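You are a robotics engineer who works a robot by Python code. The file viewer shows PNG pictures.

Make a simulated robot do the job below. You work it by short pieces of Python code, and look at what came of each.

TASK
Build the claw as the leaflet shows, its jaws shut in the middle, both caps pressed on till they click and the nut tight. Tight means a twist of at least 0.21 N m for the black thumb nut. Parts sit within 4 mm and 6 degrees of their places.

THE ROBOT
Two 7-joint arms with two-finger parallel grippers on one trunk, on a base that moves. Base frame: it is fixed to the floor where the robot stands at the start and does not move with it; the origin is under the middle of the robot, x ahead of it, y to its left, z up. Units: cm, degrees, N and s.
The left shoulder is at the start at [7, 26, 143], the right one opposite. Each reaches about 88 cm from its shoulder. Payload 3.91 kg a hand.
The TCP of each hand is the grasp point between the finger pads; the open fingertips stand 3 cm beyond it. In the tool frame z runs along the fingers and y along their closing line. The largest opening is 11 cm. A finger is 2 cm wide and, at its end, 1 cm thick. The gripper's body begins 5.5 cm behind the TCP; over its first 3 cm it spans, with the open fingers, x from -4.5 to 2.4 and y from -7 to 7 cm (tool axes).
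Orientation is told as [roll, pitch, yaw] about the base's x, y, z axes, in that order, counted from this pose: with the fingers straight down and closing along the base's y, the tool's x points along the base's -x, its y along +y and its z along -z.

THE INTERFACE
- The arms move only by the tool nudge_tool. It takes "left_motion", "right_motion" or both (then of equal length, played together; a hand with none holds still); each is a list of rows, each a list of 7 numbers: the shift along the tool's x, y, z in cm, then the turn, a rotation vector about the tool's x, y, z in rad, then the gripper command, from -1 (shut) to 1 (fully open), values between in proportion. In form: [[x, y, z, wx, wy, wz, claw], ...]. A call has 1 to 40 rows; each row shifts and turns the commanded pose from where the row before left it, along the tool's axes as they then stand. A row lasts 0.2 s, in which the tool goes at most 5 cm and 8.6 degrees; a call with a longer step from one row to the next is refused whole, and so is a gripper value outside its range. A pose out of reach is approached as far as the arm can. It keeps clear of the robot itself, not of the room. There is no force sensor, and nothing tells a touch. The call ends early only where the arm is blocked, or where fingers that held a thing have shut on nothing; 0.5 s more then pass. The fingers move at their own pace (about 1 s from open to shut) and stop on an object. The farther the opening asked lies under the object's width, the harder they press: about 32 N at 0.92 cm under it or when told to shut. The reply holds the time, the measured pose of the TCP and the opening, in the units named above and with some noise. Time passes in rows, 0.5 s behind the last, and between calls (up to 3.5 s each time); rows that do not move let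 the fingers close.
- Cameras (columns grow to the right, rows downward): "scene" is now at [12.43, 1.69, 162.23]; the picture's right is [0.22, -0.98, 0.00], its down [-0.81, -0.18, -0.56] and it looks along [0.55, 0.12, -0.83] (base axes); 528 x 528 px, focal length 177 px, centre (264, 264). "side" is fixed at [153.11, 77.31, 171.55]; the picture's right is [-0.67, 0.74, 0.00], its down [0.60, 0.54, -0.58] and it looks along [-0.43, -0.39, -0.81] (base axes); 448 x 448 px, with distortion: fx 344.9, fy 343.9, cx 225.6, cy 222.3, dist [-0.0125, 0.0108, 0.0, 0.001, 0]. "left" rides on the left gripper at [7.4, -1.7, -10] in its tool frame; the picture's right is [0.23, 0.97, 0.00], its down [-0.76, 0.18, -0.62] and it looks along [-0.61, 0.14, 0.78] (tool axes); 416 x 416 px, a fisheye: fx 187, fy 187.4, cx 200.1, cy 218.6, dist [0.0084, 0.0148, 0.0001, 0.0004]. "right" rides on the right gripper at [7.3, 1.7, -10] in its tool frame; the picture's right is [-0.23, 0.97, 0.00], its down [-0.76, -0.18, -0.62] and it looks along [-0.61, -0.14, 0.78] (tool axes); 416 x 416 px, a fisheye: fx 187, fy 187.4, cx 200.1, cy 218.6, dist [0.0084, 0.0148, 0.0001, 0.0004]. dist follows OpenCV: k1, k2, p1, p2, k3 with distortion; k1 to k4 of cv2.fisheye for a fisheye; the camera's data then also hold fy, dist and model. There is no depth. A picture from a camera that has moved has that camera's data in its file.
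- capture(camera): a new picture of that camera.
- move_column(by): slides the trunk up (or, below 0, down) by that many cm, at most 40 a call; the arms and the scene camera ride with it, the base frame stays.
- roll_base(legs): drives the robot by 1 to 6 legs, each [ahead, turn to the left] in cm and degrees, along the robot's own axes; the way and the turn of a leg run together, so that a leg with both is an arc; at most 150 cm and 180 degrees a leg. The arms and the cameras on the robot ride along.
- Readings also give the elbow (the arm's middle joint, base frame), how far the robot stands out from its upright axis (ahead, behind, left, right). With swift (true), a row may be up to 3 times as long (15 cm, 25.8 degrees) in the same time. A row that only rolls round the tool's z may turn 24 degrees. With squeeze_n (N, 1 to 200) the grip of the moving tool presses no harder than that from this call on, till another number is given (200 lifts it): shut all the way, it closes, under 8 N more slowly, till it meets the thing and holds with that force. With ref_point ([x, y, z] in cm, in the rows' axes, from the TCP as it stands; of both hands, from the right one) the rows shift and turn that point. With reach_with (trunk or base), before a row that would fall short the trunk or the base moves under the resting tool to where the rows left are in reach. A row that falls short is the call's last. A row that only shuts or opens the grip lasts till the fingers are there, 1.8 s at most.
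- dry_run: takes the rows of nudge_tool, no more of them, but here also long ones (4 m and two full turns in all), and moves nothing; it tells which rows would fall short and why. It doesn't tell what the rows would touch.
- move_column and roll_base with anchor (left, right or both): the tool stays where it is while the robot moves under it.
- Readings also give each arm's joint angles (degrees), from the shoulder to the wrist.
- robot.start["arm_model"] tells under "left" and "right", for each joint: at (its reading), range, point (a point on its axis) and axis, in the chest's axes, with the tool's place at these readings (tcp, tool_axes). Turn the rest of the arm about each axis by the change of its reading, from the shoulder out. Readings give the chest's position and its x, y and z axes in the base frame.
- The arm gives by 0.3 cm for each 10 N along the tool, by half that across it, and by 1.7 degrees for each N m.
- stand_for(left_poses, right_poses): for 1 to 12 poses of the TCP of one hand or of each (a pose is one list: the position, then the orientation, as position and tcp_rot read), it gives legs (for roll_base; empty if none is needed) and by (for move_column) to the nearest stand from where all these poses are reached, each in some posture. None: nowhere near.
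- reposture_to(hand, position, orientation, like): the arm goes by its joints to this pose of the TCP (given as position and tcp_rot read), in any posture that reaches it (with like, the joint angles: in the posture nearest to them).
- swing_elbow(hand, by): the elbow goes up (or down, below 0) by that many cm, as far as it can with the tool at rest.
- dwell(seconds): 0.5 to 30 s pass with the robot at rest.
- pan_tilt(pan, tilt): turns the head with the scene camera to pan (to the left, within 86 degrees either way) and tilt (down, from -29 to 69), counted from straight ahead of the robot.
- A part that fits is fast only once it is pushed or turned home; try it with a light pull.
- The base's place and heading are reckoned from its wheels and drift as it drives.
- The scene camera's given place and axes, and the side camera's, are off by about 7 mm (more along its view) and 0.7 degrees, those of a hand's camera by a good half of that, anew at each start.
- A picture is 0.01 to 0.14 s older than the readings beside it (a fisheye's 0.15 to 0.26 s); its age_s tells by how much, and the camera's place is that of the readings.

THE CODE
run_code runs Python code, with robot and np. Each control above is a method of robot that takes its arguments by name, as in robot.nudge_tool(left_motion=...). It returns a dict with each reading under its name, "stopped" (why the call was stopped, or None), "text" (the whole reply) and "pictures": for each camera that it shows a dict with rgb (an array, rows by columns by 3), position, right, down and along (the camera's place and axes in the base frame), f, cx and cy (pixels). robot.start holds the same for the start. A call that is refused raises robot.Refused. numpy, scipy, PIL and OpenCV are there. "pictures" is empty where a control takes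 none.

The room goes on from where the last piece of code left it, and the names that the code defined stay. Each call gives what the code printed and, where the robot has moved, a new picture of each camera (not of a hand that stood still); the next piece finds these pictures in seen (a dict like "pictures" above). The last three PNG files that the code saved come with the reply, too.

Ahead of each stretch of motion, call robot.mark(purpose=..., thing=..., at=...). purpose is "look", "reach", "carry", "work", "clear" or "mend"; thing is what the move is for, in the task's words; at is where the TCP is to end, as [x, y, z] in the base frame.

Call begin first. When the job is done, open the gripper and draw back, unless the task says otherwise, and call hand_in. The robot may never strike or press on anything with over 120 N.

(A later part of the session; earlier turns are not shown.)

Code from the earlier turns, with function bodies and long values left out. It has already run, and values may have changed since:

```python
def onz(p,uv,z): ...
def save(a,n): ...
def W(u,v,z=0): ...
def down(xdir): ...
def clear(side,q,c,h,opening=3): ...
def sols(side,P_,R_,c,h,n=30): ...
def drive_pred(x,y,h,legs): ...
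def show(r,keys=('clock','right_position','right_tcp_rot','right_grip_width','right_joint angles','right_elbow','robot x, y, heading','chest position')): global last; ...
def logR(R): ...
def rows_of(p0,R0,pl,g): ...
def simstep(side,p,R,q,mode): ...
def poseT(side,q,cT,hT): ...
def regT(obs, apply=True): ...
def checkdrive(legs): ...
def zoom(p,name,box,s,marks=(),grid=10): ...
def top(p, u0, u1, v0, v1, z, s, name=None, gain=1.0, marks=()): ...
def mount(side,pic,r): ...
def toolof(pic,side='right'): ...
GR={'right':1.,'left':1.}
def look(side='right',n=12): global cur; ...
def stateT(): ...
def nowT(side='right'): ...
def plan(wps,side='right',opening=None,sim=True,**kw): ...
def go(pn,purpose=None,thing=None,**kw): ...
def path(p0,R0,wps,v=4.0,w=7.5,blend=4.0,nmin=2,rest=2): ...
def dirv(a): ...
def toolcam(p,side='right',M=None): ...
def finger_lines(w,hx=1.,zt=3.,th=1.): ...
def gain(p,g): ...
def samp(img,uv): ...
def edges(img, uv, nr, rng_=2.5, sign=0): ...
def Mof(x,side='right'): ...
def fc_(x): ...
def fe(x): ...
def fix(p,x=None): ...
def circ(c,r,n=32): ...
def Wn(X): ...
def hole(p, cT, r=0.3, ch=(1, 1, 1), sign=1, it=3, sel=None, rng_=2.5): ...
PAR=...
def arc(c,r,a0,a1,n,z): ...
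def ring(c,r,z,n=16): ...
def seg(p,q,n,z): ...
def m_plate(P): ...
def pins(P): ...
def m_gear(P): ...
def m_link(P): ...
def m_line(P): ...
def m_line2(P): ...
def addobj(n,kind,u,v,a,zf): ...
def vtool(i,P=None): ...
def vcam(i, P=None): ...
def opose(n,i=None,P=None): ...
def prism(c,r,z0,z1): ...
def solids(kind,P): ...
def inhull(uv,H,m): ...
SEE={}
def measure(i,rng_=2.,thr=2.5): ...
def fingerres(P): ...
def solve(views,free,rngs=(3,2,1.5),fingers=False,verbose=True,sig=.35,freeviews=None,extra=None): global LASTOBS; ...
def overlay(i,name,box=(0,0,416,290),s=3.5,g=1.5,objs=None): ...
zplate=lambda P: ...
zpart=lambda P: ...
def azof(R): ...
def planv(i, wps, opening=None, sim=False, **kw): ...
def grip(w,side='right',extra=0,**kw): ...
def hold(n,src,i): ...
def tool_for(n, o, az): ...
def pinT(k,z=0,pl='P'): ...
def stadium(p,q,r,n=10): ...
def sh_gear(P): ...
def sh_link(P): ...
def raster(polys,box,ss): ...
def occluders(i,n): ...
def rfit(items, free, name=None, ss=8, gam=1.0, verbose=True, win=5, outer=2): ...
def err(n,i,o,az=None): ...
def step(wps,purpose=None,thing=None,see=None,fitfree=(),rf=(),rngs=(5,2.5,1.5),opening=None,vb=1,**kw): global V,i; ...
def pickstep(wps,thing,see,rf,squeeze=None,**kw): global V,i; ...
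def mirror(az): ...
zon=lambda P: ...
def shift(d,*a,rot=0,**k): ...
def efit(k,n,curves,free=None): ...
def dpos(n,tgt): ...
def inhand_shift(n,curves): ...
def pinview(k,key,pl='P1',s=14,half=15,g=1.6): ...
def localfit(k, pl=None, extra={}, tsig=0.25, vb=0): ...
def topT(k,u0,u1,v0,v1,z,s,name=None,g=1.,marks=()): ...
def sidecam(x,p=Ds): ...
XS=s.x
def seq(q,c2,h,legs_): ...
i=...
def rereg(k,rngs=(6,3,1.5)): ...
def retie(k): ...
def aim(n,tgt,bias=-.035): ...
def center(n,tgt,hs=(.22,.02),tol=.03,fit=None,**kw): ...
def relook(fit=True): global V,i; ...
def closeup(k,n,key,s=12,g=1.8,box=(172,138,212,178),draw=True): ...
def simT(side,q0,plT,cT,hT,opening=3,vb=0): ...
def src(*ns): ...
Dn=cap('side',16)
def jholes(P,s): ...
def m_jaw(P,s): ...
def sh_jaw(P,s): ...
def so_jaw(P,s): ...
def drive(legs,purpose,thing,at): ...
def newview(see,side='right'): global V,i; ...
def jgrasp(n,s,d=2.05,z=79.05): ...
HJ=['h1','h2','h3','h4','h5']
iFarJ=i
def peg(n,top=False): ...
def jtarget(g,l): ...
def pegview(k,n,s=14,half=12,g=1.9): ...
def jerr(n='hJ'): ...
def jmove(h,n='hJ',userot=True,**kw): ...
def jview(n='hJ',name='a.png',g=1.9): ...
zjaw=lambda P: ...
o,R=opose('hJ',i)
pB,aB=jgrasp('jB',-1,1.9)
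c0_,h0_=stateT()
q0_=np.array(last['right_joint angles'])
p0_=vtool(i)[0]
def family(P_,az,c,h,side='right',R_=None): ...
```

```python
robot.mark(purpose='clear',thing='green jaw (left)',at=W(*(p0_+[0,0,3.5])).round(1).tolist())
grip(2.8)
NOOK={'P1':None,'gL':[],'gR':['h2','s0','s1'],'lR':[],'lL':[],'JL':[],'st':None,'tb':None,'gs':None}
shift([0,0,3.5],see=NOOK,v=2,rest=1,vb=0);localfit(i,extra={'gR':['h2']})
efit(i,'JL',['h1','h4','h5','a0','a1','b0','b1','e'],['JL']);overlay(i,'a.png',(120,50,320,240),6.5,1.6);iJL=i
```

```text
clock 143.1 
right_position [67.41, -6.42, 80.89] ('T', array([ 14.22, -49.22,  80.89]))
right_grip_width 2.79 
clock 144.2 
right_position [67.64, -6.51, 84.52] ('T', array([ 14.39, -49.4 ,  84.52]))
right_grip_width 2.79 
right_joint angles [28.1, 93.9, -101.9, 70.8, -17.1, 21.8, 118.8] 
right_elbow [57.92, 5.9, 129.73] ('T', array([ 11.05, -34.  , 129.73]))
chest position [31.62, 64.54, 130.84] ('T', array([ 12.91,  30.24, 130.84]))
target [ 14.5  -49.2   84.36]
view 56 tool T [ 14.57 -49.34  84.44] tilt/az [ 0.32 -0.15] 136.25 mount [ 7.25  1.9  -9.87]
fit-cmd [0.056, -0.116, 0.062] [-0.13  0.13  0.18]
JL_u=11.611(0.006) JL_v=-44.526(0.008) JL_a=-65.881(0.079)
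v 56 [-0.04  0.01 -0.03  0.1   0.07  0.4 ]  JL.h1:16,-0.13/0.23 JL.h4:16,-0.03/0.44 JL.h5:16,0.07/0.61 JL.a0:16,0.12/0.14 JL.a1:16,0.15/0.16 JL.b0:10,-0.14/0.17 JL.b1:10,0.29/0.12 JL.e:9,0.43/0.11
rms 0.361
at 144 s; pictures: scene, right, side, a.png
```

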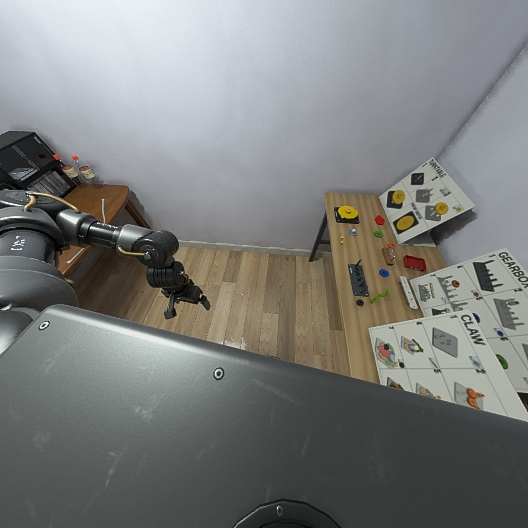

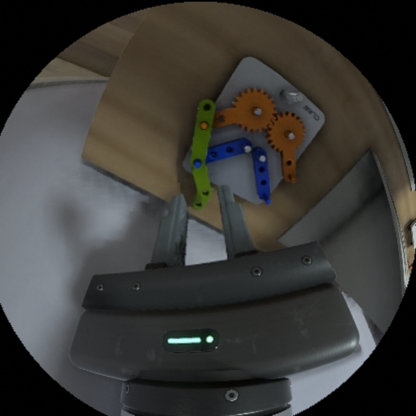

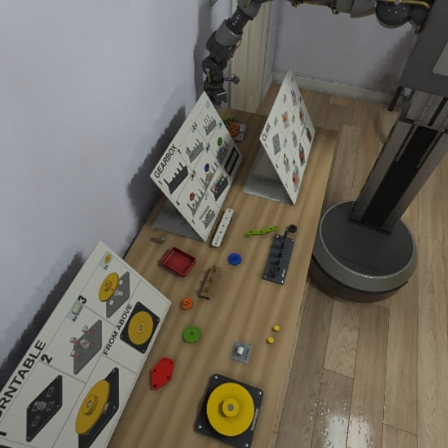

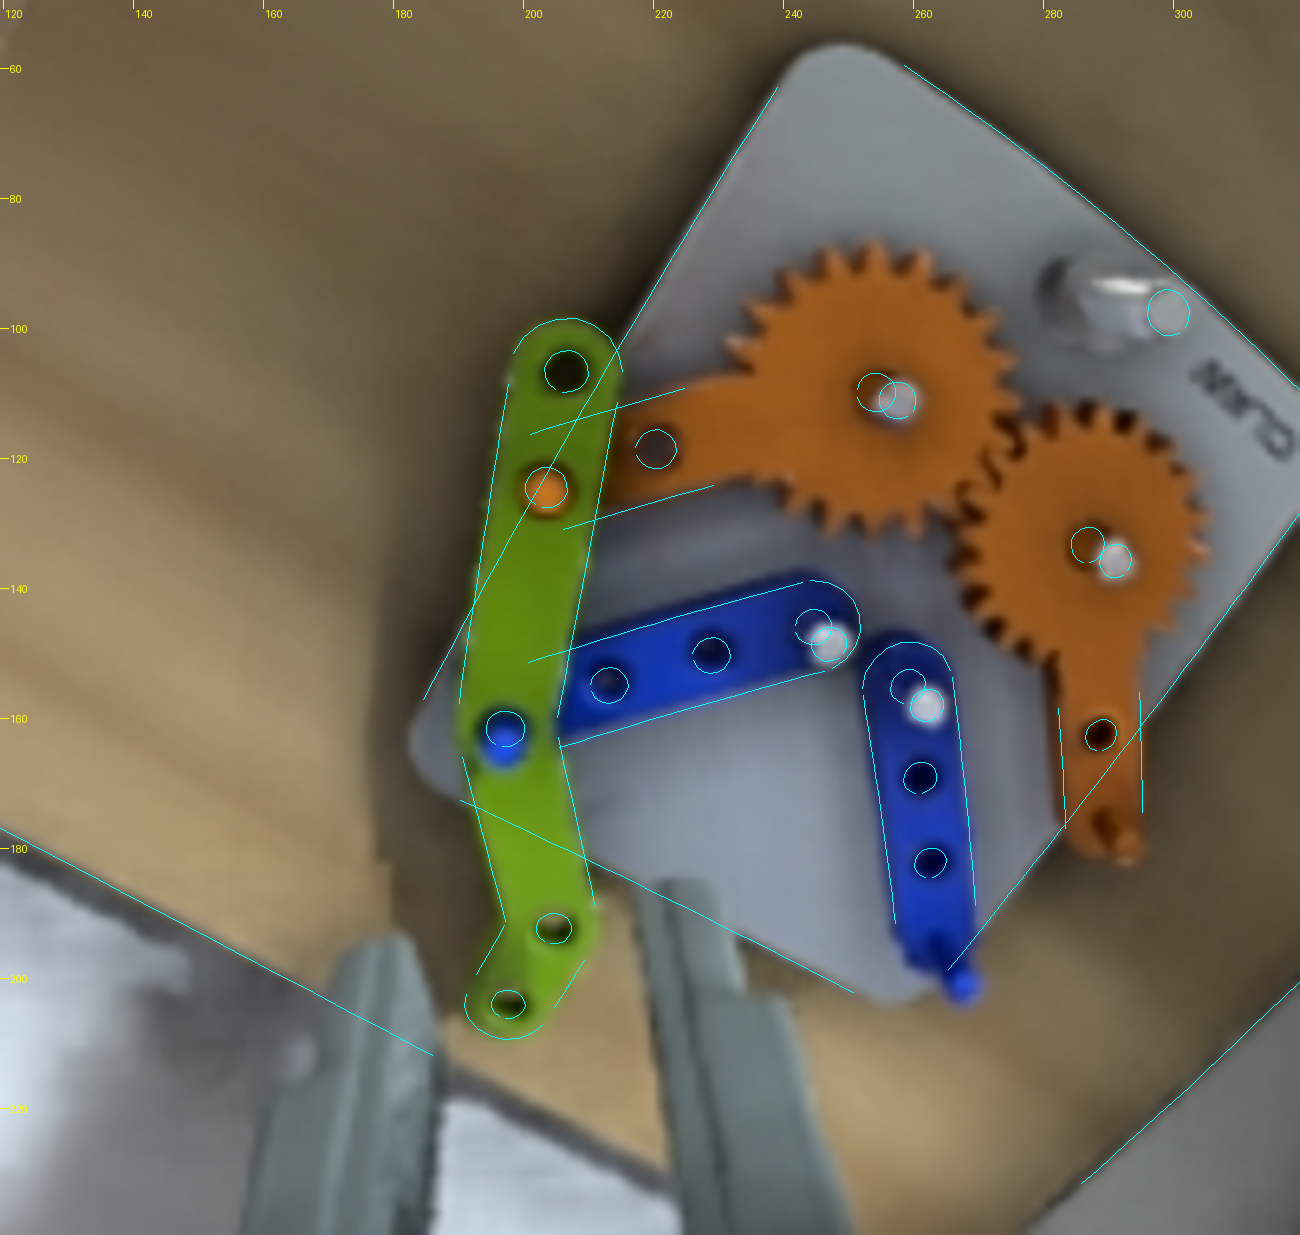

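```python
pn=planv(i,[((15.5,-46,89),150),((18,-41,97),215),((22,-37,106),295)],sim=True,rest=0,w=8.3)
go(pn,'reach','green jaw (right)')
LEGS=[[3,35]];at=checkdrive(LEGS)
```

```text
sim 21 [ 10. 127. -65. 117. -30.  14. -23.] el [ 10. -28. 151.] {'claw': 10.8, 'gear': 7.4, 'turn': 68.4, 'wall': 3.1} lim 20 
clock 148.9 
right_position [69.09, 7.86, 105.88] ('T', array([ 21.96, -37.1 , 105.88]))
right_grip_width 2.79 
right_joint angles [10.4, 126.7, -64.8, 116.9, -31.2, 13.7, -23.0] 
right_elbow [54.07, 10.81, 151.37] ('T', array([  9.72, -27.9 , 151.37]))
chest position [31.59, 64.57, 130.87] ('T', array([ 12.9 ,  30.28, 130.87]))
target [ 22. -37. 106.]
[13.65 30.24  1.35] leg 37.2 colv 19.8 R [ 32.9 -34.9 106. ] {'claw': 8.8, 'gear': 9.9, 'turn': 57.4, 'wall': 11.8} L [43. 65. 90.] 67.7
[14.39 30.32 10.1 ] leg 37.4 colv 16.8 R [ 43.4 -31.2 106. ] {'claw': 4.8, 'gear': 13.0, 'turn': 47.2, 'wall': 16.1} L [38. 69. 90.] 71.7
[15.12 30.5  18.85] leg 37.8 colv 14.3 R [ 53.1 -25.9 106. ] {'claw': 4.4, 'gear': 17.4, 'turn': 40.1, 'wall': 22.1} L [33. 72. 90.] 75.2
[15.81 30.8  27.6 ] leg 38.3 colv 12.2 R [ 61.9 -19.1 106. ] {'claw': 12.3, 'gear': 23.2, 'turn': 36.7, 'wall': 29.8} L [27. 75. 90.] 77.9
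at 149 s; pictures: scene, right, side
```

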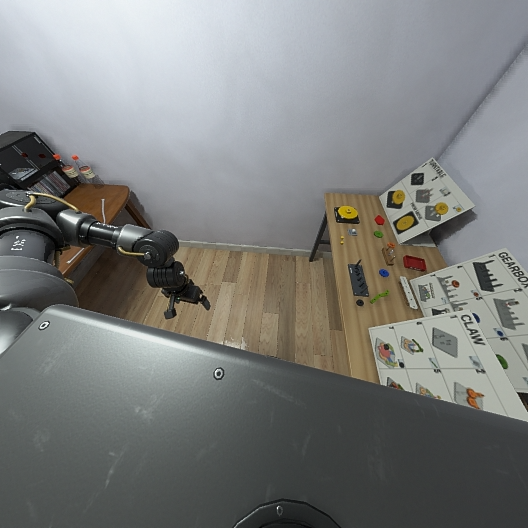

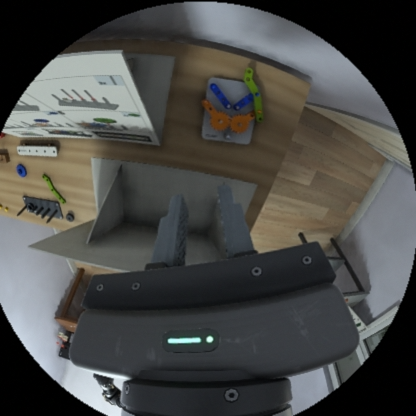

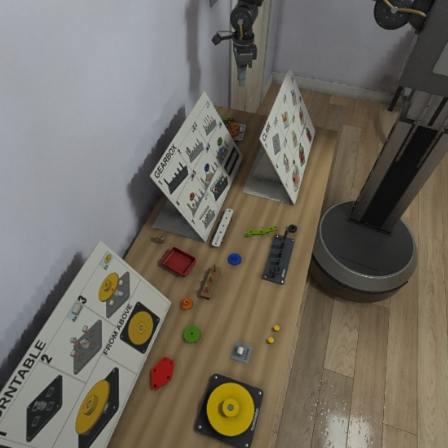

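```python
cs=sidecam(XS,Dn);ft=onz(cs,(392,110),0);print('other table foot',ft)
if np.hypot(ft[0]-15,ft[1]-30)>60:
    drive(LEGS,'reach','green jaw (right)',at)
    newview({'jB':[]})
    topT(i,45,85,-32,2,76.56,34,'a.png',1.3,marks=[opose('jB')[0]]);
```

```text
other table foot [-139.63   47.14    0.  ]
clock 151.4 
right_position [97.45, 42.49, 105.93] ('T', array([ 62.57, -18.28, 105.93]))
right_grip_width 2.79 
robot x, y, heading [34.03, 66.08, 54.5] 
chest position [33.8, 66.21, 130.8] ('T', array([ 15.6,  30.8, 130.8]))
(array([ 15.6,  30.8, 130.8]), np.float64(28.610372279701984))
view 57 tool T [ 62.81 -18.13 106.  ] tilt/az [-0.03  0.01] -29.53 mount [  7.48   1.44 -10.03]
at 151 s; pictures: scene, right, left, side, a.png
```

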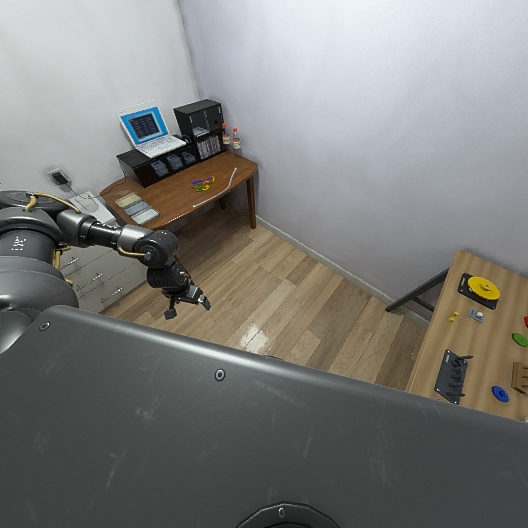

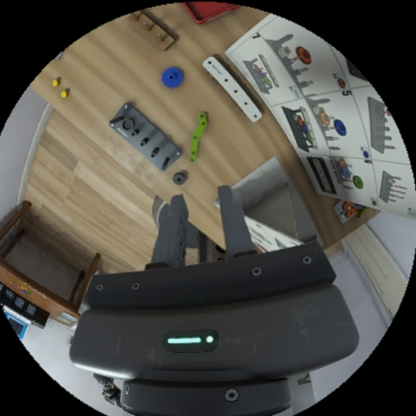

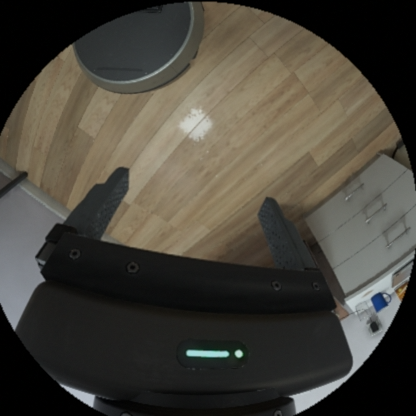

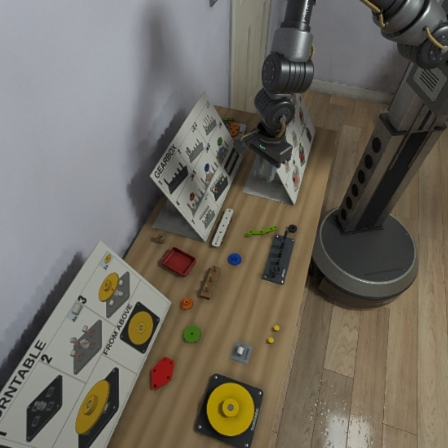

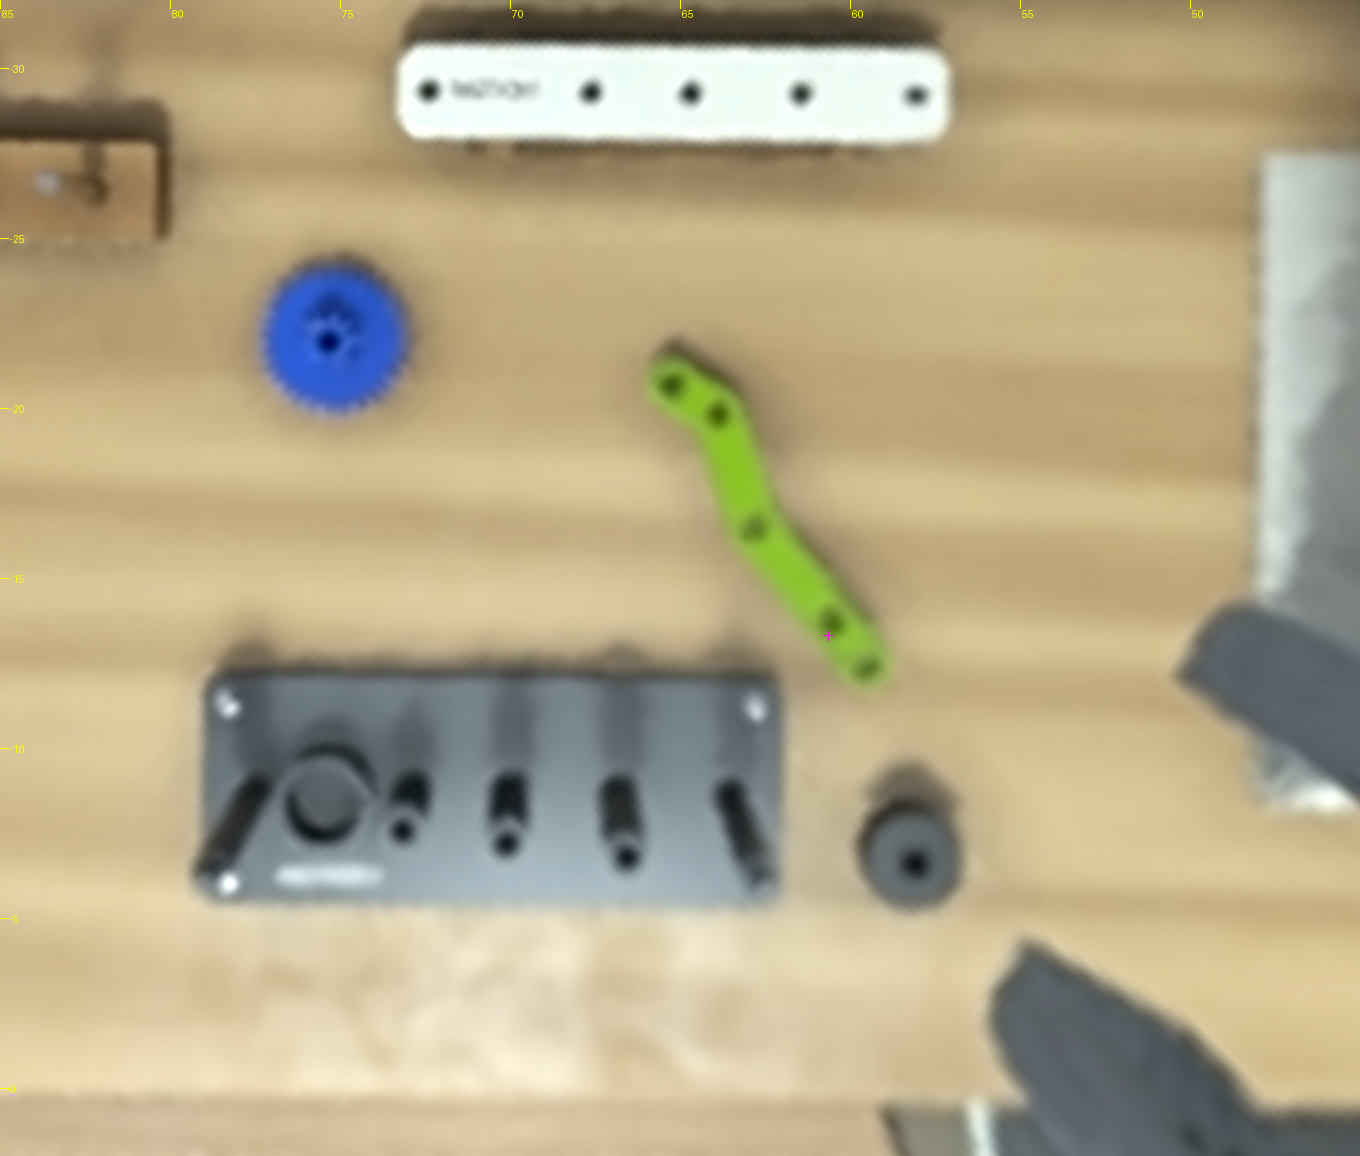

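```python
addobj('jB1','jawR',60.53,-13.66,-50.8,zpart);SEE[i]={'jB1':[]};efit(i,'jB1',HJ);pB,aB=jgrasp('jB1',-1,1.9);aB%=360;print(pB,aB);iNut0=i
wp=[(pB+[0,0,15],45),(pB+[0,0,4.5],aB-5),(pB+[0,0,2.6],aB-1)]
pn=planv(i,wp+[(pB,aB-1)],sim=True,w=8.3)
r=robot.dry_run(right_motion=rows_of(pn['p'],pn['R'],pn['pl'],GR['right']));print(r['text'] if 'text' in r else r)
```

```text
jB1_u=60.546(0.021) jB1_v=-13.730(0.018) jB1_a=-50.722(0.238)
v 57 [0 0 0 0 0 0]  jB1.h1:8,-0.03/0.30 jB1.h2:16,-0.00/0.33 jB1.h3:16,-0.06/0.23 jB1.h4:16,-0.00/0.24 jB1.h5:16,0.14/0.32
rms 0.295
[ 63.4  -18.31  79.05] 107.87784124289698
 sim 21 [  -9.   88.  -55.   90.  -26.   -2. -169.] el [ 53. -21. 127.] {'claw': 9.2, 'gear': 12.9, 'turn': 31.1, 'wall': 29.8} lim 3 
every row is in reach
at 151 s; pictures: scene, side
```

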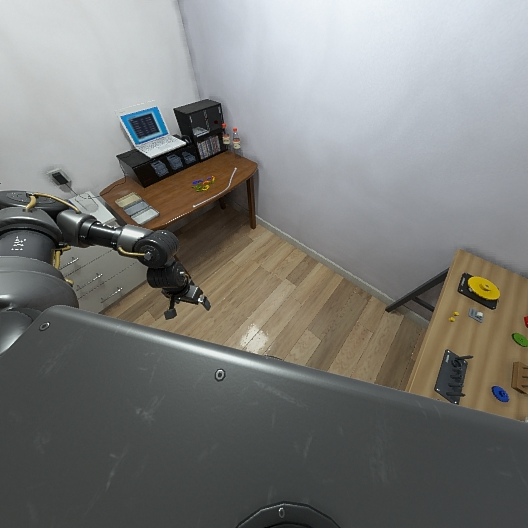

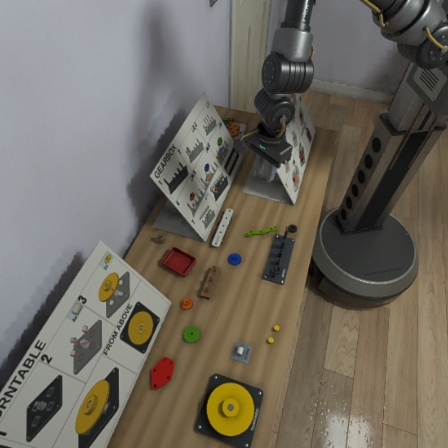

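```python
step(wp,'reach','green jaw (right)',see={'jB1':[]},w=8.3,rest=3)
for k in range(6): PAR['v%d_%d'%(i,k)]=PAR.get('v%d_%d'%(i,k),0)*.4
efit(i,'jB1',HJ);efit(i,'jB1',HJ,['jB1','v%d_2'%i]);print(vtool(i)[0],jgrasp('jB1',-1,1.9));overlay(i,'a.png',(100,50,290,240),6,1.1);iNut1=i
```

```text
clock 155.8 
right_position [98.07, 42.63, 81.61] ('T', array([ 63.19, -18.42,  81.61]))
right_grip_width 2.79 
right_joint angles [-10.0, 92.5, -55.6, 94.0, -24.2, -0.9, -166.2] 
right_elbow [90.8, 36.17, 129.88] ('T', array([ 53.83, -21.07, 129.88]))
chest position [33.81, 66.2, 130.8] ('T', array([ 15.61,  30.78, 130.8 ]))
target [ 63.4  -18.31  81.65]
view 58 tool T [ 63.3  -18.29  81.61] tilt/az [0.09 0.2 ] 106.79 mount [ 7.48  1.87 -9.93]
fit-cmd [0.0, 0.0, 0.0] [ 0. -0.  0.]
jB1_u=60.543(0.007) jB1_v=-13.947(0.006) jB1_a=-50.936(0.097)
v 58 [ 0.04 -0.01  0.01 -0.08  0.03  0.03]  jB1.h1:16,-0.03/0.09 jB1.h2:16,-0.10/0.21 jB1.h3:16,0.06/0.30 jB1.h4:16,-0.03/0.27 jB1.h5:9,-0.15/0.22
rms 0.24
jB1_u=60.541(0.008) jB1_v=-13.975(0.012) jB1_a=-50.901(0.107)
v 58 [ 0.04 -0.01  0.05 -0.08  0.03  0.03]  jB1.h1:16,-0.19/0.11 jB1.h2:16,-0.21/0.28 jB1.h3:16,-0.03/0.34 jB1.h4:16,-0.14/0.30 jB1.h5:9,-0.20/0.33
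rms 0.288
[ 63.34 -18.3   81.66] (array([ 63.38, -18.56,  79.05]), -252.30063345037047)
at 156 s; pictures: scene, right, side, a.png
```

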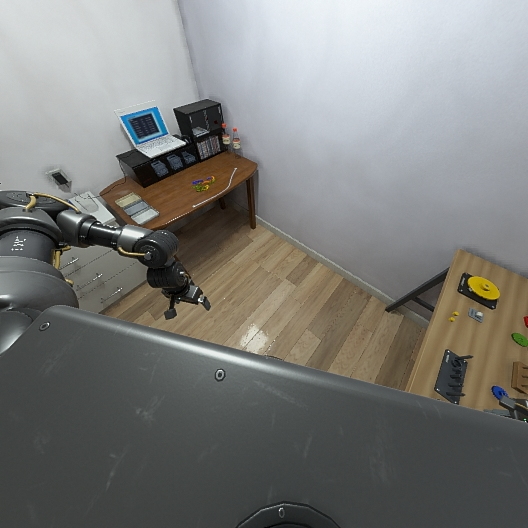

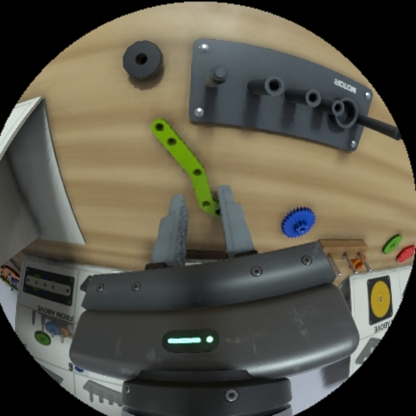

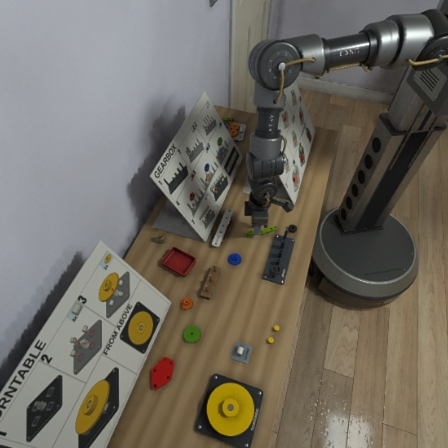

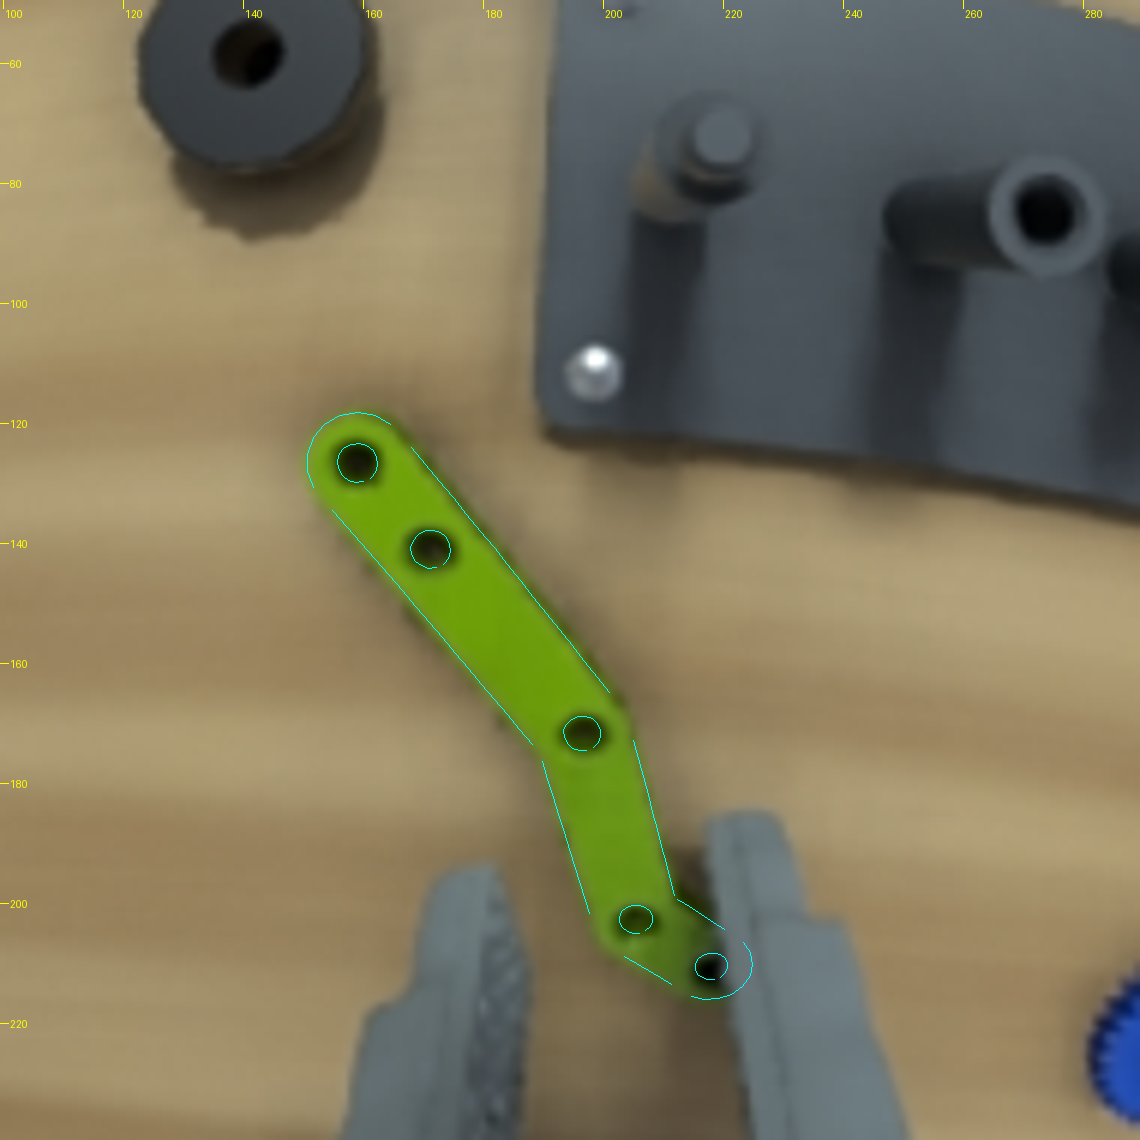

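```python
pB,aB=jgrasp('jB1',-1,1.95,79.02)
pickstep([(pB,aB)],'green jaw (right)',{'jB1':[]},[],v=1.5)
PAR['v%d_2'%i]=0.;R=vtool(i)[1];w=np.degrees(logR(down(azof(R))@R.T));PAR['v%d_3'%i],PAR['v%d_4'%i]=w[0],w[1]
efit(i,'jB1',HJ[:3]+['a0','a1','e']);efit(i,'jB1',HJ[:4]+['a0','a1','e'],['jB1','v%d_2'%i]);print(vtool(i)[0]);hold('hK','jB1',i);iK=i
overlay(i,'a.png',(100,50,290,240),6,1.1);
```

```text
clock 156.9 
right_position [98.32, 42.42, 79.02] ('T', array([ 63.32, -18.72,  79.02]))
right_grip_width 2.79 
right_joint angles [-9.6, 88.2, -55.0, 89.6, -25.2, -1.6, -169.7] 
right_elbow [90.63, 35.68, 127.0] ('T', array([ 53.46, -21.44, 127.  ]))
chest position [33.81, 66.21, 130.8] ('T', array([ 15.61,  30.79, 130.8 ]))
target [ 63.39 -18.61  79.02]
clock 157.7 
right_position [98.33, 42.42, 78.99] ('T', array([ 63.33, -18.72,  78.99]))
right_grip_width 1.29 
view 59 tool T [ 63.38 -18.68  79.05] tilt/az [ 0.29 -0.12] 107.8 mount [  7.37   1.78 -10.02]
fit-cmd [-0.014, -0.068, 0.029] [-0.12 -0.29  0.1 ]
jB1_u=60.441(0.005) jB1_v=-14.057(0.005) jB1_a=-49.909(0.133)
v 59 [0.   0.   0.   0.12 0.29 0.  ]  jB1.h1:16,-0.21/0.20 jB1.h2:16,-0.34/0.35 jB1.h3:16,-0.15/0.56 jB1.a0:16,-0.28/0.06 jB1.a1:16,-0.10/0.26 jB1.e:9,0.06/0.25
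rms 0.344
jB1_u=60.454(0.006) jB1_v=-14.036(0.010) jB1_a=-50.069(0.107)
v 59 [ 0.    0.   -0.13  0.12  0.29  0.  ]  jB1.h1:16,-0.35/0.16 jB1.h2:16,-0.44/0.36 jB1.h3:16,-0.56/0.16 jB1.h4:10,-0.21/0.20 jB1.a0:16,-0.09/0.10 jB1.a1:16,-0.14/0.27 jB1.e:9,0.24/0.26
rms 0.321
[ 63.38 -18.68  78.92]
held [ 5.31  1.36 -2.36] -157.86466428722736 [ 0.  0. -0.]
at 158 s; pictures: scene, right, side, a.png
```

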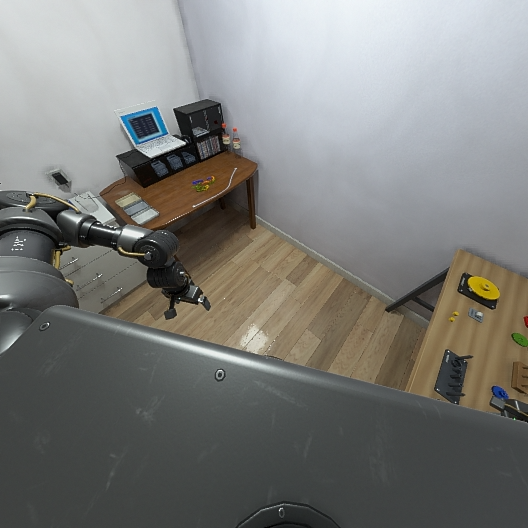

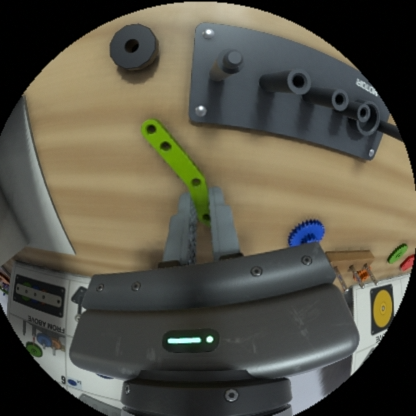

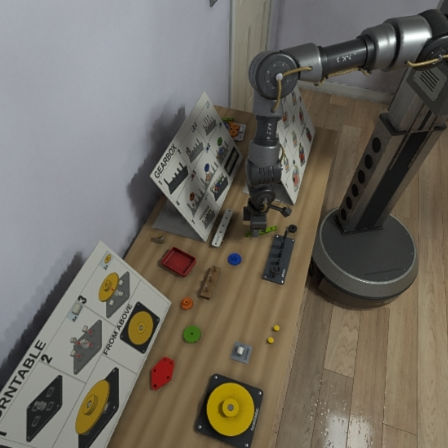

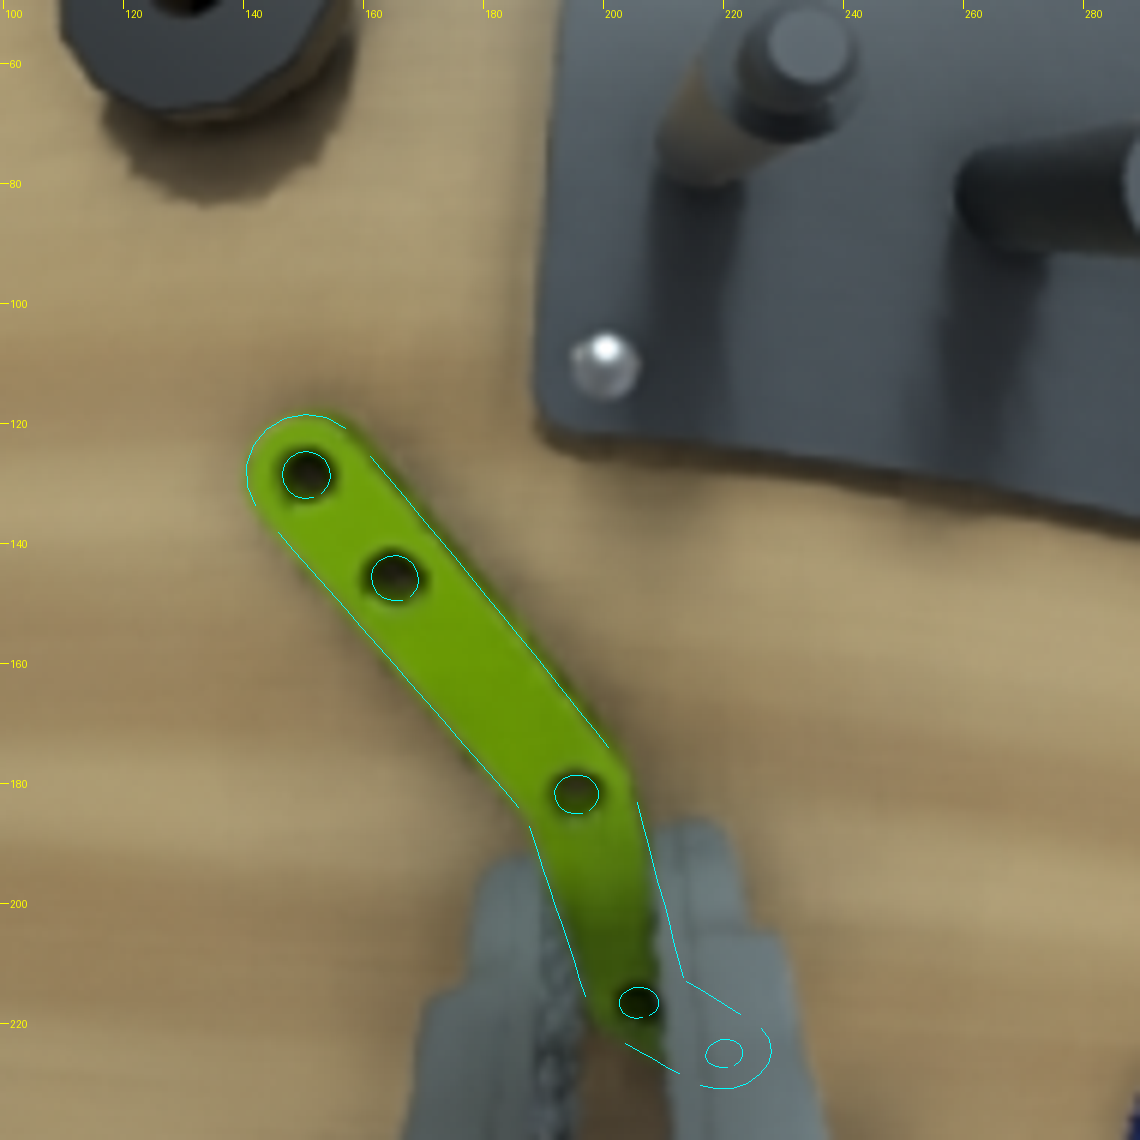

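```python
PAR['v%d_2'%i]=-.07;efit(i,'jB1',HJ[:4]);hold('hK','jB1',i)
pe=vtool(iNut0)[0]+[0,-.5,1.5]
pn=planv(i,[(vtool(i)[0]+[0,0,4],106),(pe,92)],sim=True,rest=0)
go(pn,'carry','green jaw (right)')
BACK=[[-3,-35.5]];at=checkdrive(BACK)
assert last['right_grip_width']>1.2 and last['right_position'][2]>107
drive(BACK,'carry','green jaw (right)',at)
newview({**NOOK,'hK':[]});rereg(i)
overlay(i,'a.png',(120,20,360,220),5.5,1.5);
```

```text
jB1_u=60.442(0.008) jB1_v=-14.048(0.007) jB1_a=-50.195(0.126)
v 59 [ 0.    0.   -0.07  0.12  0.29  0.  ]  jB1.h1:16,-0.36/0.16 jB1.h2:16,-0.45/0.34 jB1.h3:16,-0.56/0.13 jB1.h4:11,0.02/0.31
rms 0.319
held [ 5.31  1.38 -2.42] -157.99135224007588 [ 0.  0. -0.]
 sim 9 [  -2.  133.  -66.  117.  -16.   17. -142.] el [ 50. -14. 154.] {'claw': 9.1, 'gear': 13.1, 'turn': 31.5, 'wall': 29.8} lim 5 
clock 159.9 
right_position [97.65, 42.15, 107.51] ('T', array([ 62.6 , -18.67, 107.51]))
right_grip_width 1.29 
right_joint angles [-0.8, 132.5, -66.5, 117.2, -16.8, 16.6, -141.9] 
right_elbow [84.01, 41.03, 154.38] ('T', array([ 49.83, -13.74, 154.38]))
chest position [33.83, 66.18, 130.8] ('T', array([ 15.62,  30.76, 130.8 ]))
target [ 62.81 -18.63 107.5 ]
[14.93 30.45 19.71] leg 37.7 colv 14.0 R [ 53.8 -25.7 107.5] {'claw': 4.8, 'gear': 19.6, 'turn': 42.9, 'wall': 26.4} L [32. 73. 90.] 75.3
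[14.21 30.25 10.83] leg 37.3 colv 16.5 R [ 43.9 -31.2 107.5] {'claw': 6.3, 'gear': 14.6, 'turn': 49.4, 'wall': 20.9} L [37. 69. 90.] 71.9
[13.47 30.17  1.96] leg 37.0 colv 19.5 R [ 33.4 -35.2 107.5] {'claw': 9.8, 'gear': 11.0, 'turn': 58.0, 'wall': 17.0} L [42. 65. 90.] 67.9
[12.72 30.2  -6.92] leg 36.9 colv 21.5 R [ 22.3 -37.4 107.5] {'claw': 11.9, 'gear': 11.1, 'turn': 67.8, 'wall': 14.7} L [47. 60. 90.] 63.1
clock 162.7 
right_position [69.15, 7.63, 107.39] ('T', array([ 21.91, -37.33, 107.39]))
right_grip_width 1.29 
robot x, y, heading [31.29, 64.58, 18.6] 
chest position [31.39, 64.51, 130.87] ('T', array([ 12.69,  30.32, 130.87]))
(array([ 12.69,  30.32, 130.87]), np.float64(-7.161495419346181))
view 60 tool T [ 22.03 -37.3  107.39] tilt/az [-0.15 -0.12] 56.09 mount [ 7.43  1.79 -9.96]

v 60 [ 0.64 -0.04 -0.22 -0.1   0.98 -0.43] 
rms 0.532
T [33.17 31.69] 25.81931339050817 -> [32.4  31.18] 26.243709754208112
at 163 s; pictures: scene, right, left, side, a.png
```

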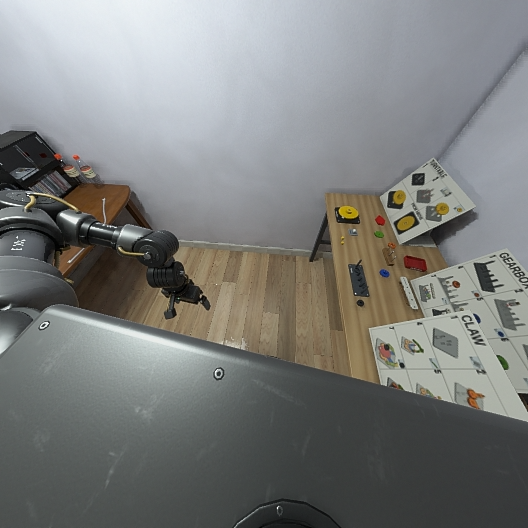

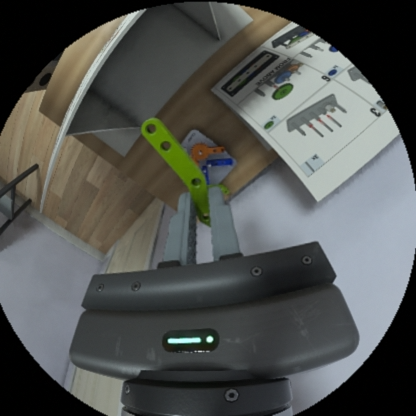

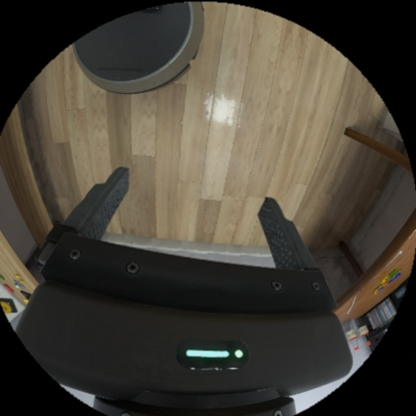

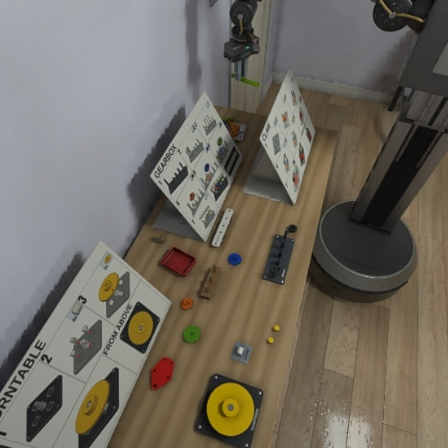

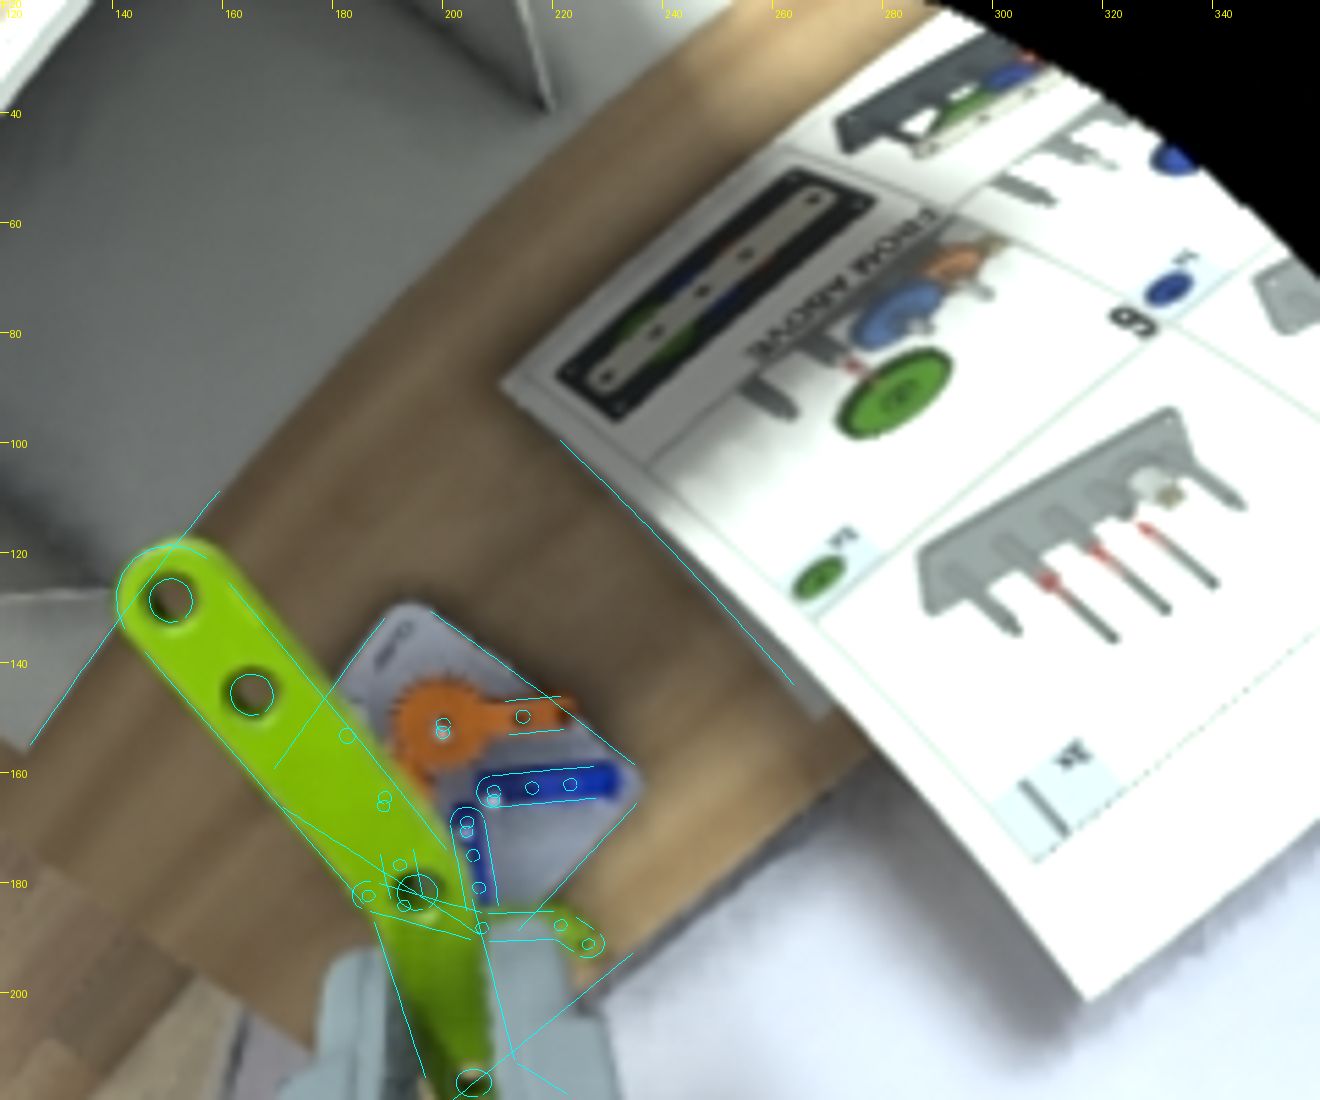

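```python
NOOK.pop('gs');SEE[i].pop('gs')
for k in(2,3,4): PAR['v%d_%d'%(i,k)]=0.
PAR['v%d_0'%i]=.1
rereg(i,rngs=(3,2,1.5))
c=vcam(i);print(onz(c,(317,201.5),102.2),onz(c,(210,89),76.2))
sv=dict(PAR);efit(i,'hK',['h1','h2','h3','h4','a0','a1','e'],['hK']);PAR.update(sv)
PG,PLk=np.array([22.30,-43.555,78.46]),np.array([21.51,-47.06,78.85])
d=PLk-PG;az_=np.degrees(np.arctan2(d[1],d[0]));o_=PLk-PAR['j3']*dirv(az_);o_[2]=zjaw(PAR)
p_,R_=tool_for('hK',o_,az_);print(o_,p_,azof(R_))
pre=p_+[0,0,1.45+.6]-1.7*R_[:,1]
wp=[((18.5,-44,96),R_),(pre+[-.4,.4,3],R_),(pre,R_)]
pn=planv(i,wp,sim=True)
```

```text
v 60 [ 0.23  0.    0.07 -0.06  0.03 -0.24] 
rms 0.243
T [32.4  31.18] 26.243709754208112 -> [32.86 31.44] 26.055028783017747
[ 30.02 -48.03 102.2 ] [ 30.22 -32.65  76.2 ]
hK_u=5.355(0.006) hK_v=1.352(0.006) hK_a=-158.163(0.122)
v 60 [ 0.23  0.    0.07 -0.06  0.03 -0.24]  hK.h1:16,-0.48/0.25 hK.h2:16,-0.43/0.21 hK.h3:16,-0.24/0.58 hK.h4:12,-0.14/0.42 hK.a0:16,-0.48/0.13 hK.a1:16,-0.72/0.05 hK.e:9,0.11/0.57
rms 0.421
[ 22.3  -43.57  78.19] [ 20.41 -48.71  80.6 ] 55.28957666539146
 sim 11 [  -7.   91.  -61.   72.  -23.   18. -160.] el [ 13. -34. 128.] {'claw': 10.9, 'gear': 1.9, 'turn': 66.6, 'wall': 4.4} lim 12
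at 163 s; pictures: none, as the robot has not moved
```

```python
step(wp,'carry','green jaw (right)',rest=4);localfit(i,extra={'gR':['h2']},vb=2);retie(i)
overlay(i,'a.png',(90,70,290,240),7,1.6)
save(np.hstack([pegview(i,n,s=20,half=14) for n in('lR','gR')]),'b.png');jerr('hK');
```

```text
clock 165.3 
right_position [71.01, -3.15, 82.49] ('T', array([ 19.08, -47.83,  82.49]))
right_grip_width 1.28 
right_joint angles [-7.7, 90.4, -59.9, 71.2, -23.9, 17.8, -160.2] 
right_elbow [59.94, 6.67, 128.26] ('T', array([ 13.45, -34.15, 128.26]))
chest position [31.4, 64.48, 130.87] ('T', array([ 13.2 ,  30.32, 130.87]))
target [ 19.01 -47.75  82.65]
view 61 tool T [ 19.17 -47.94  82.43] tilt/az [-0.1  0.1] 55.34 mount [ 7.3   1.83 -9.91]

v 61 [-0.13  0.22  0.04 -0.21  0.05  0.09] 
rms 0.426
fit-cmd [0.018, 0.022, -0.184] [-0.11  0.15  0.14]

v 61 [-0.16  0.17 -0.05  0.35  0.08 -0.08]  P1.e0:24,-0.18/0.28 P1.e1:20,0.12/0.24 P1.e2:13,-0.03/0.10 P1.e3:4,0.44/0.05 P1.GR:16,-0.01/0.42 P1.GL:16,-0.36/0.36 P1.LR:16,-0.30/0.35 P1.LL:16,-0.55/0.15 P1.S:12,-0.16/0.55 gR.h2:4,0.24/0.12
rms 0.392
h2 [-1.41, 0.941, 0.737] h3 [-1.409, 0.954, 0.322]  tool xy [-0.027, -1.7] [-0.017, -1.704] tilt [ 0.18 -0.45] top 79.97
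at 165 s; pictures: scene, right, side, a.png, b.png
```

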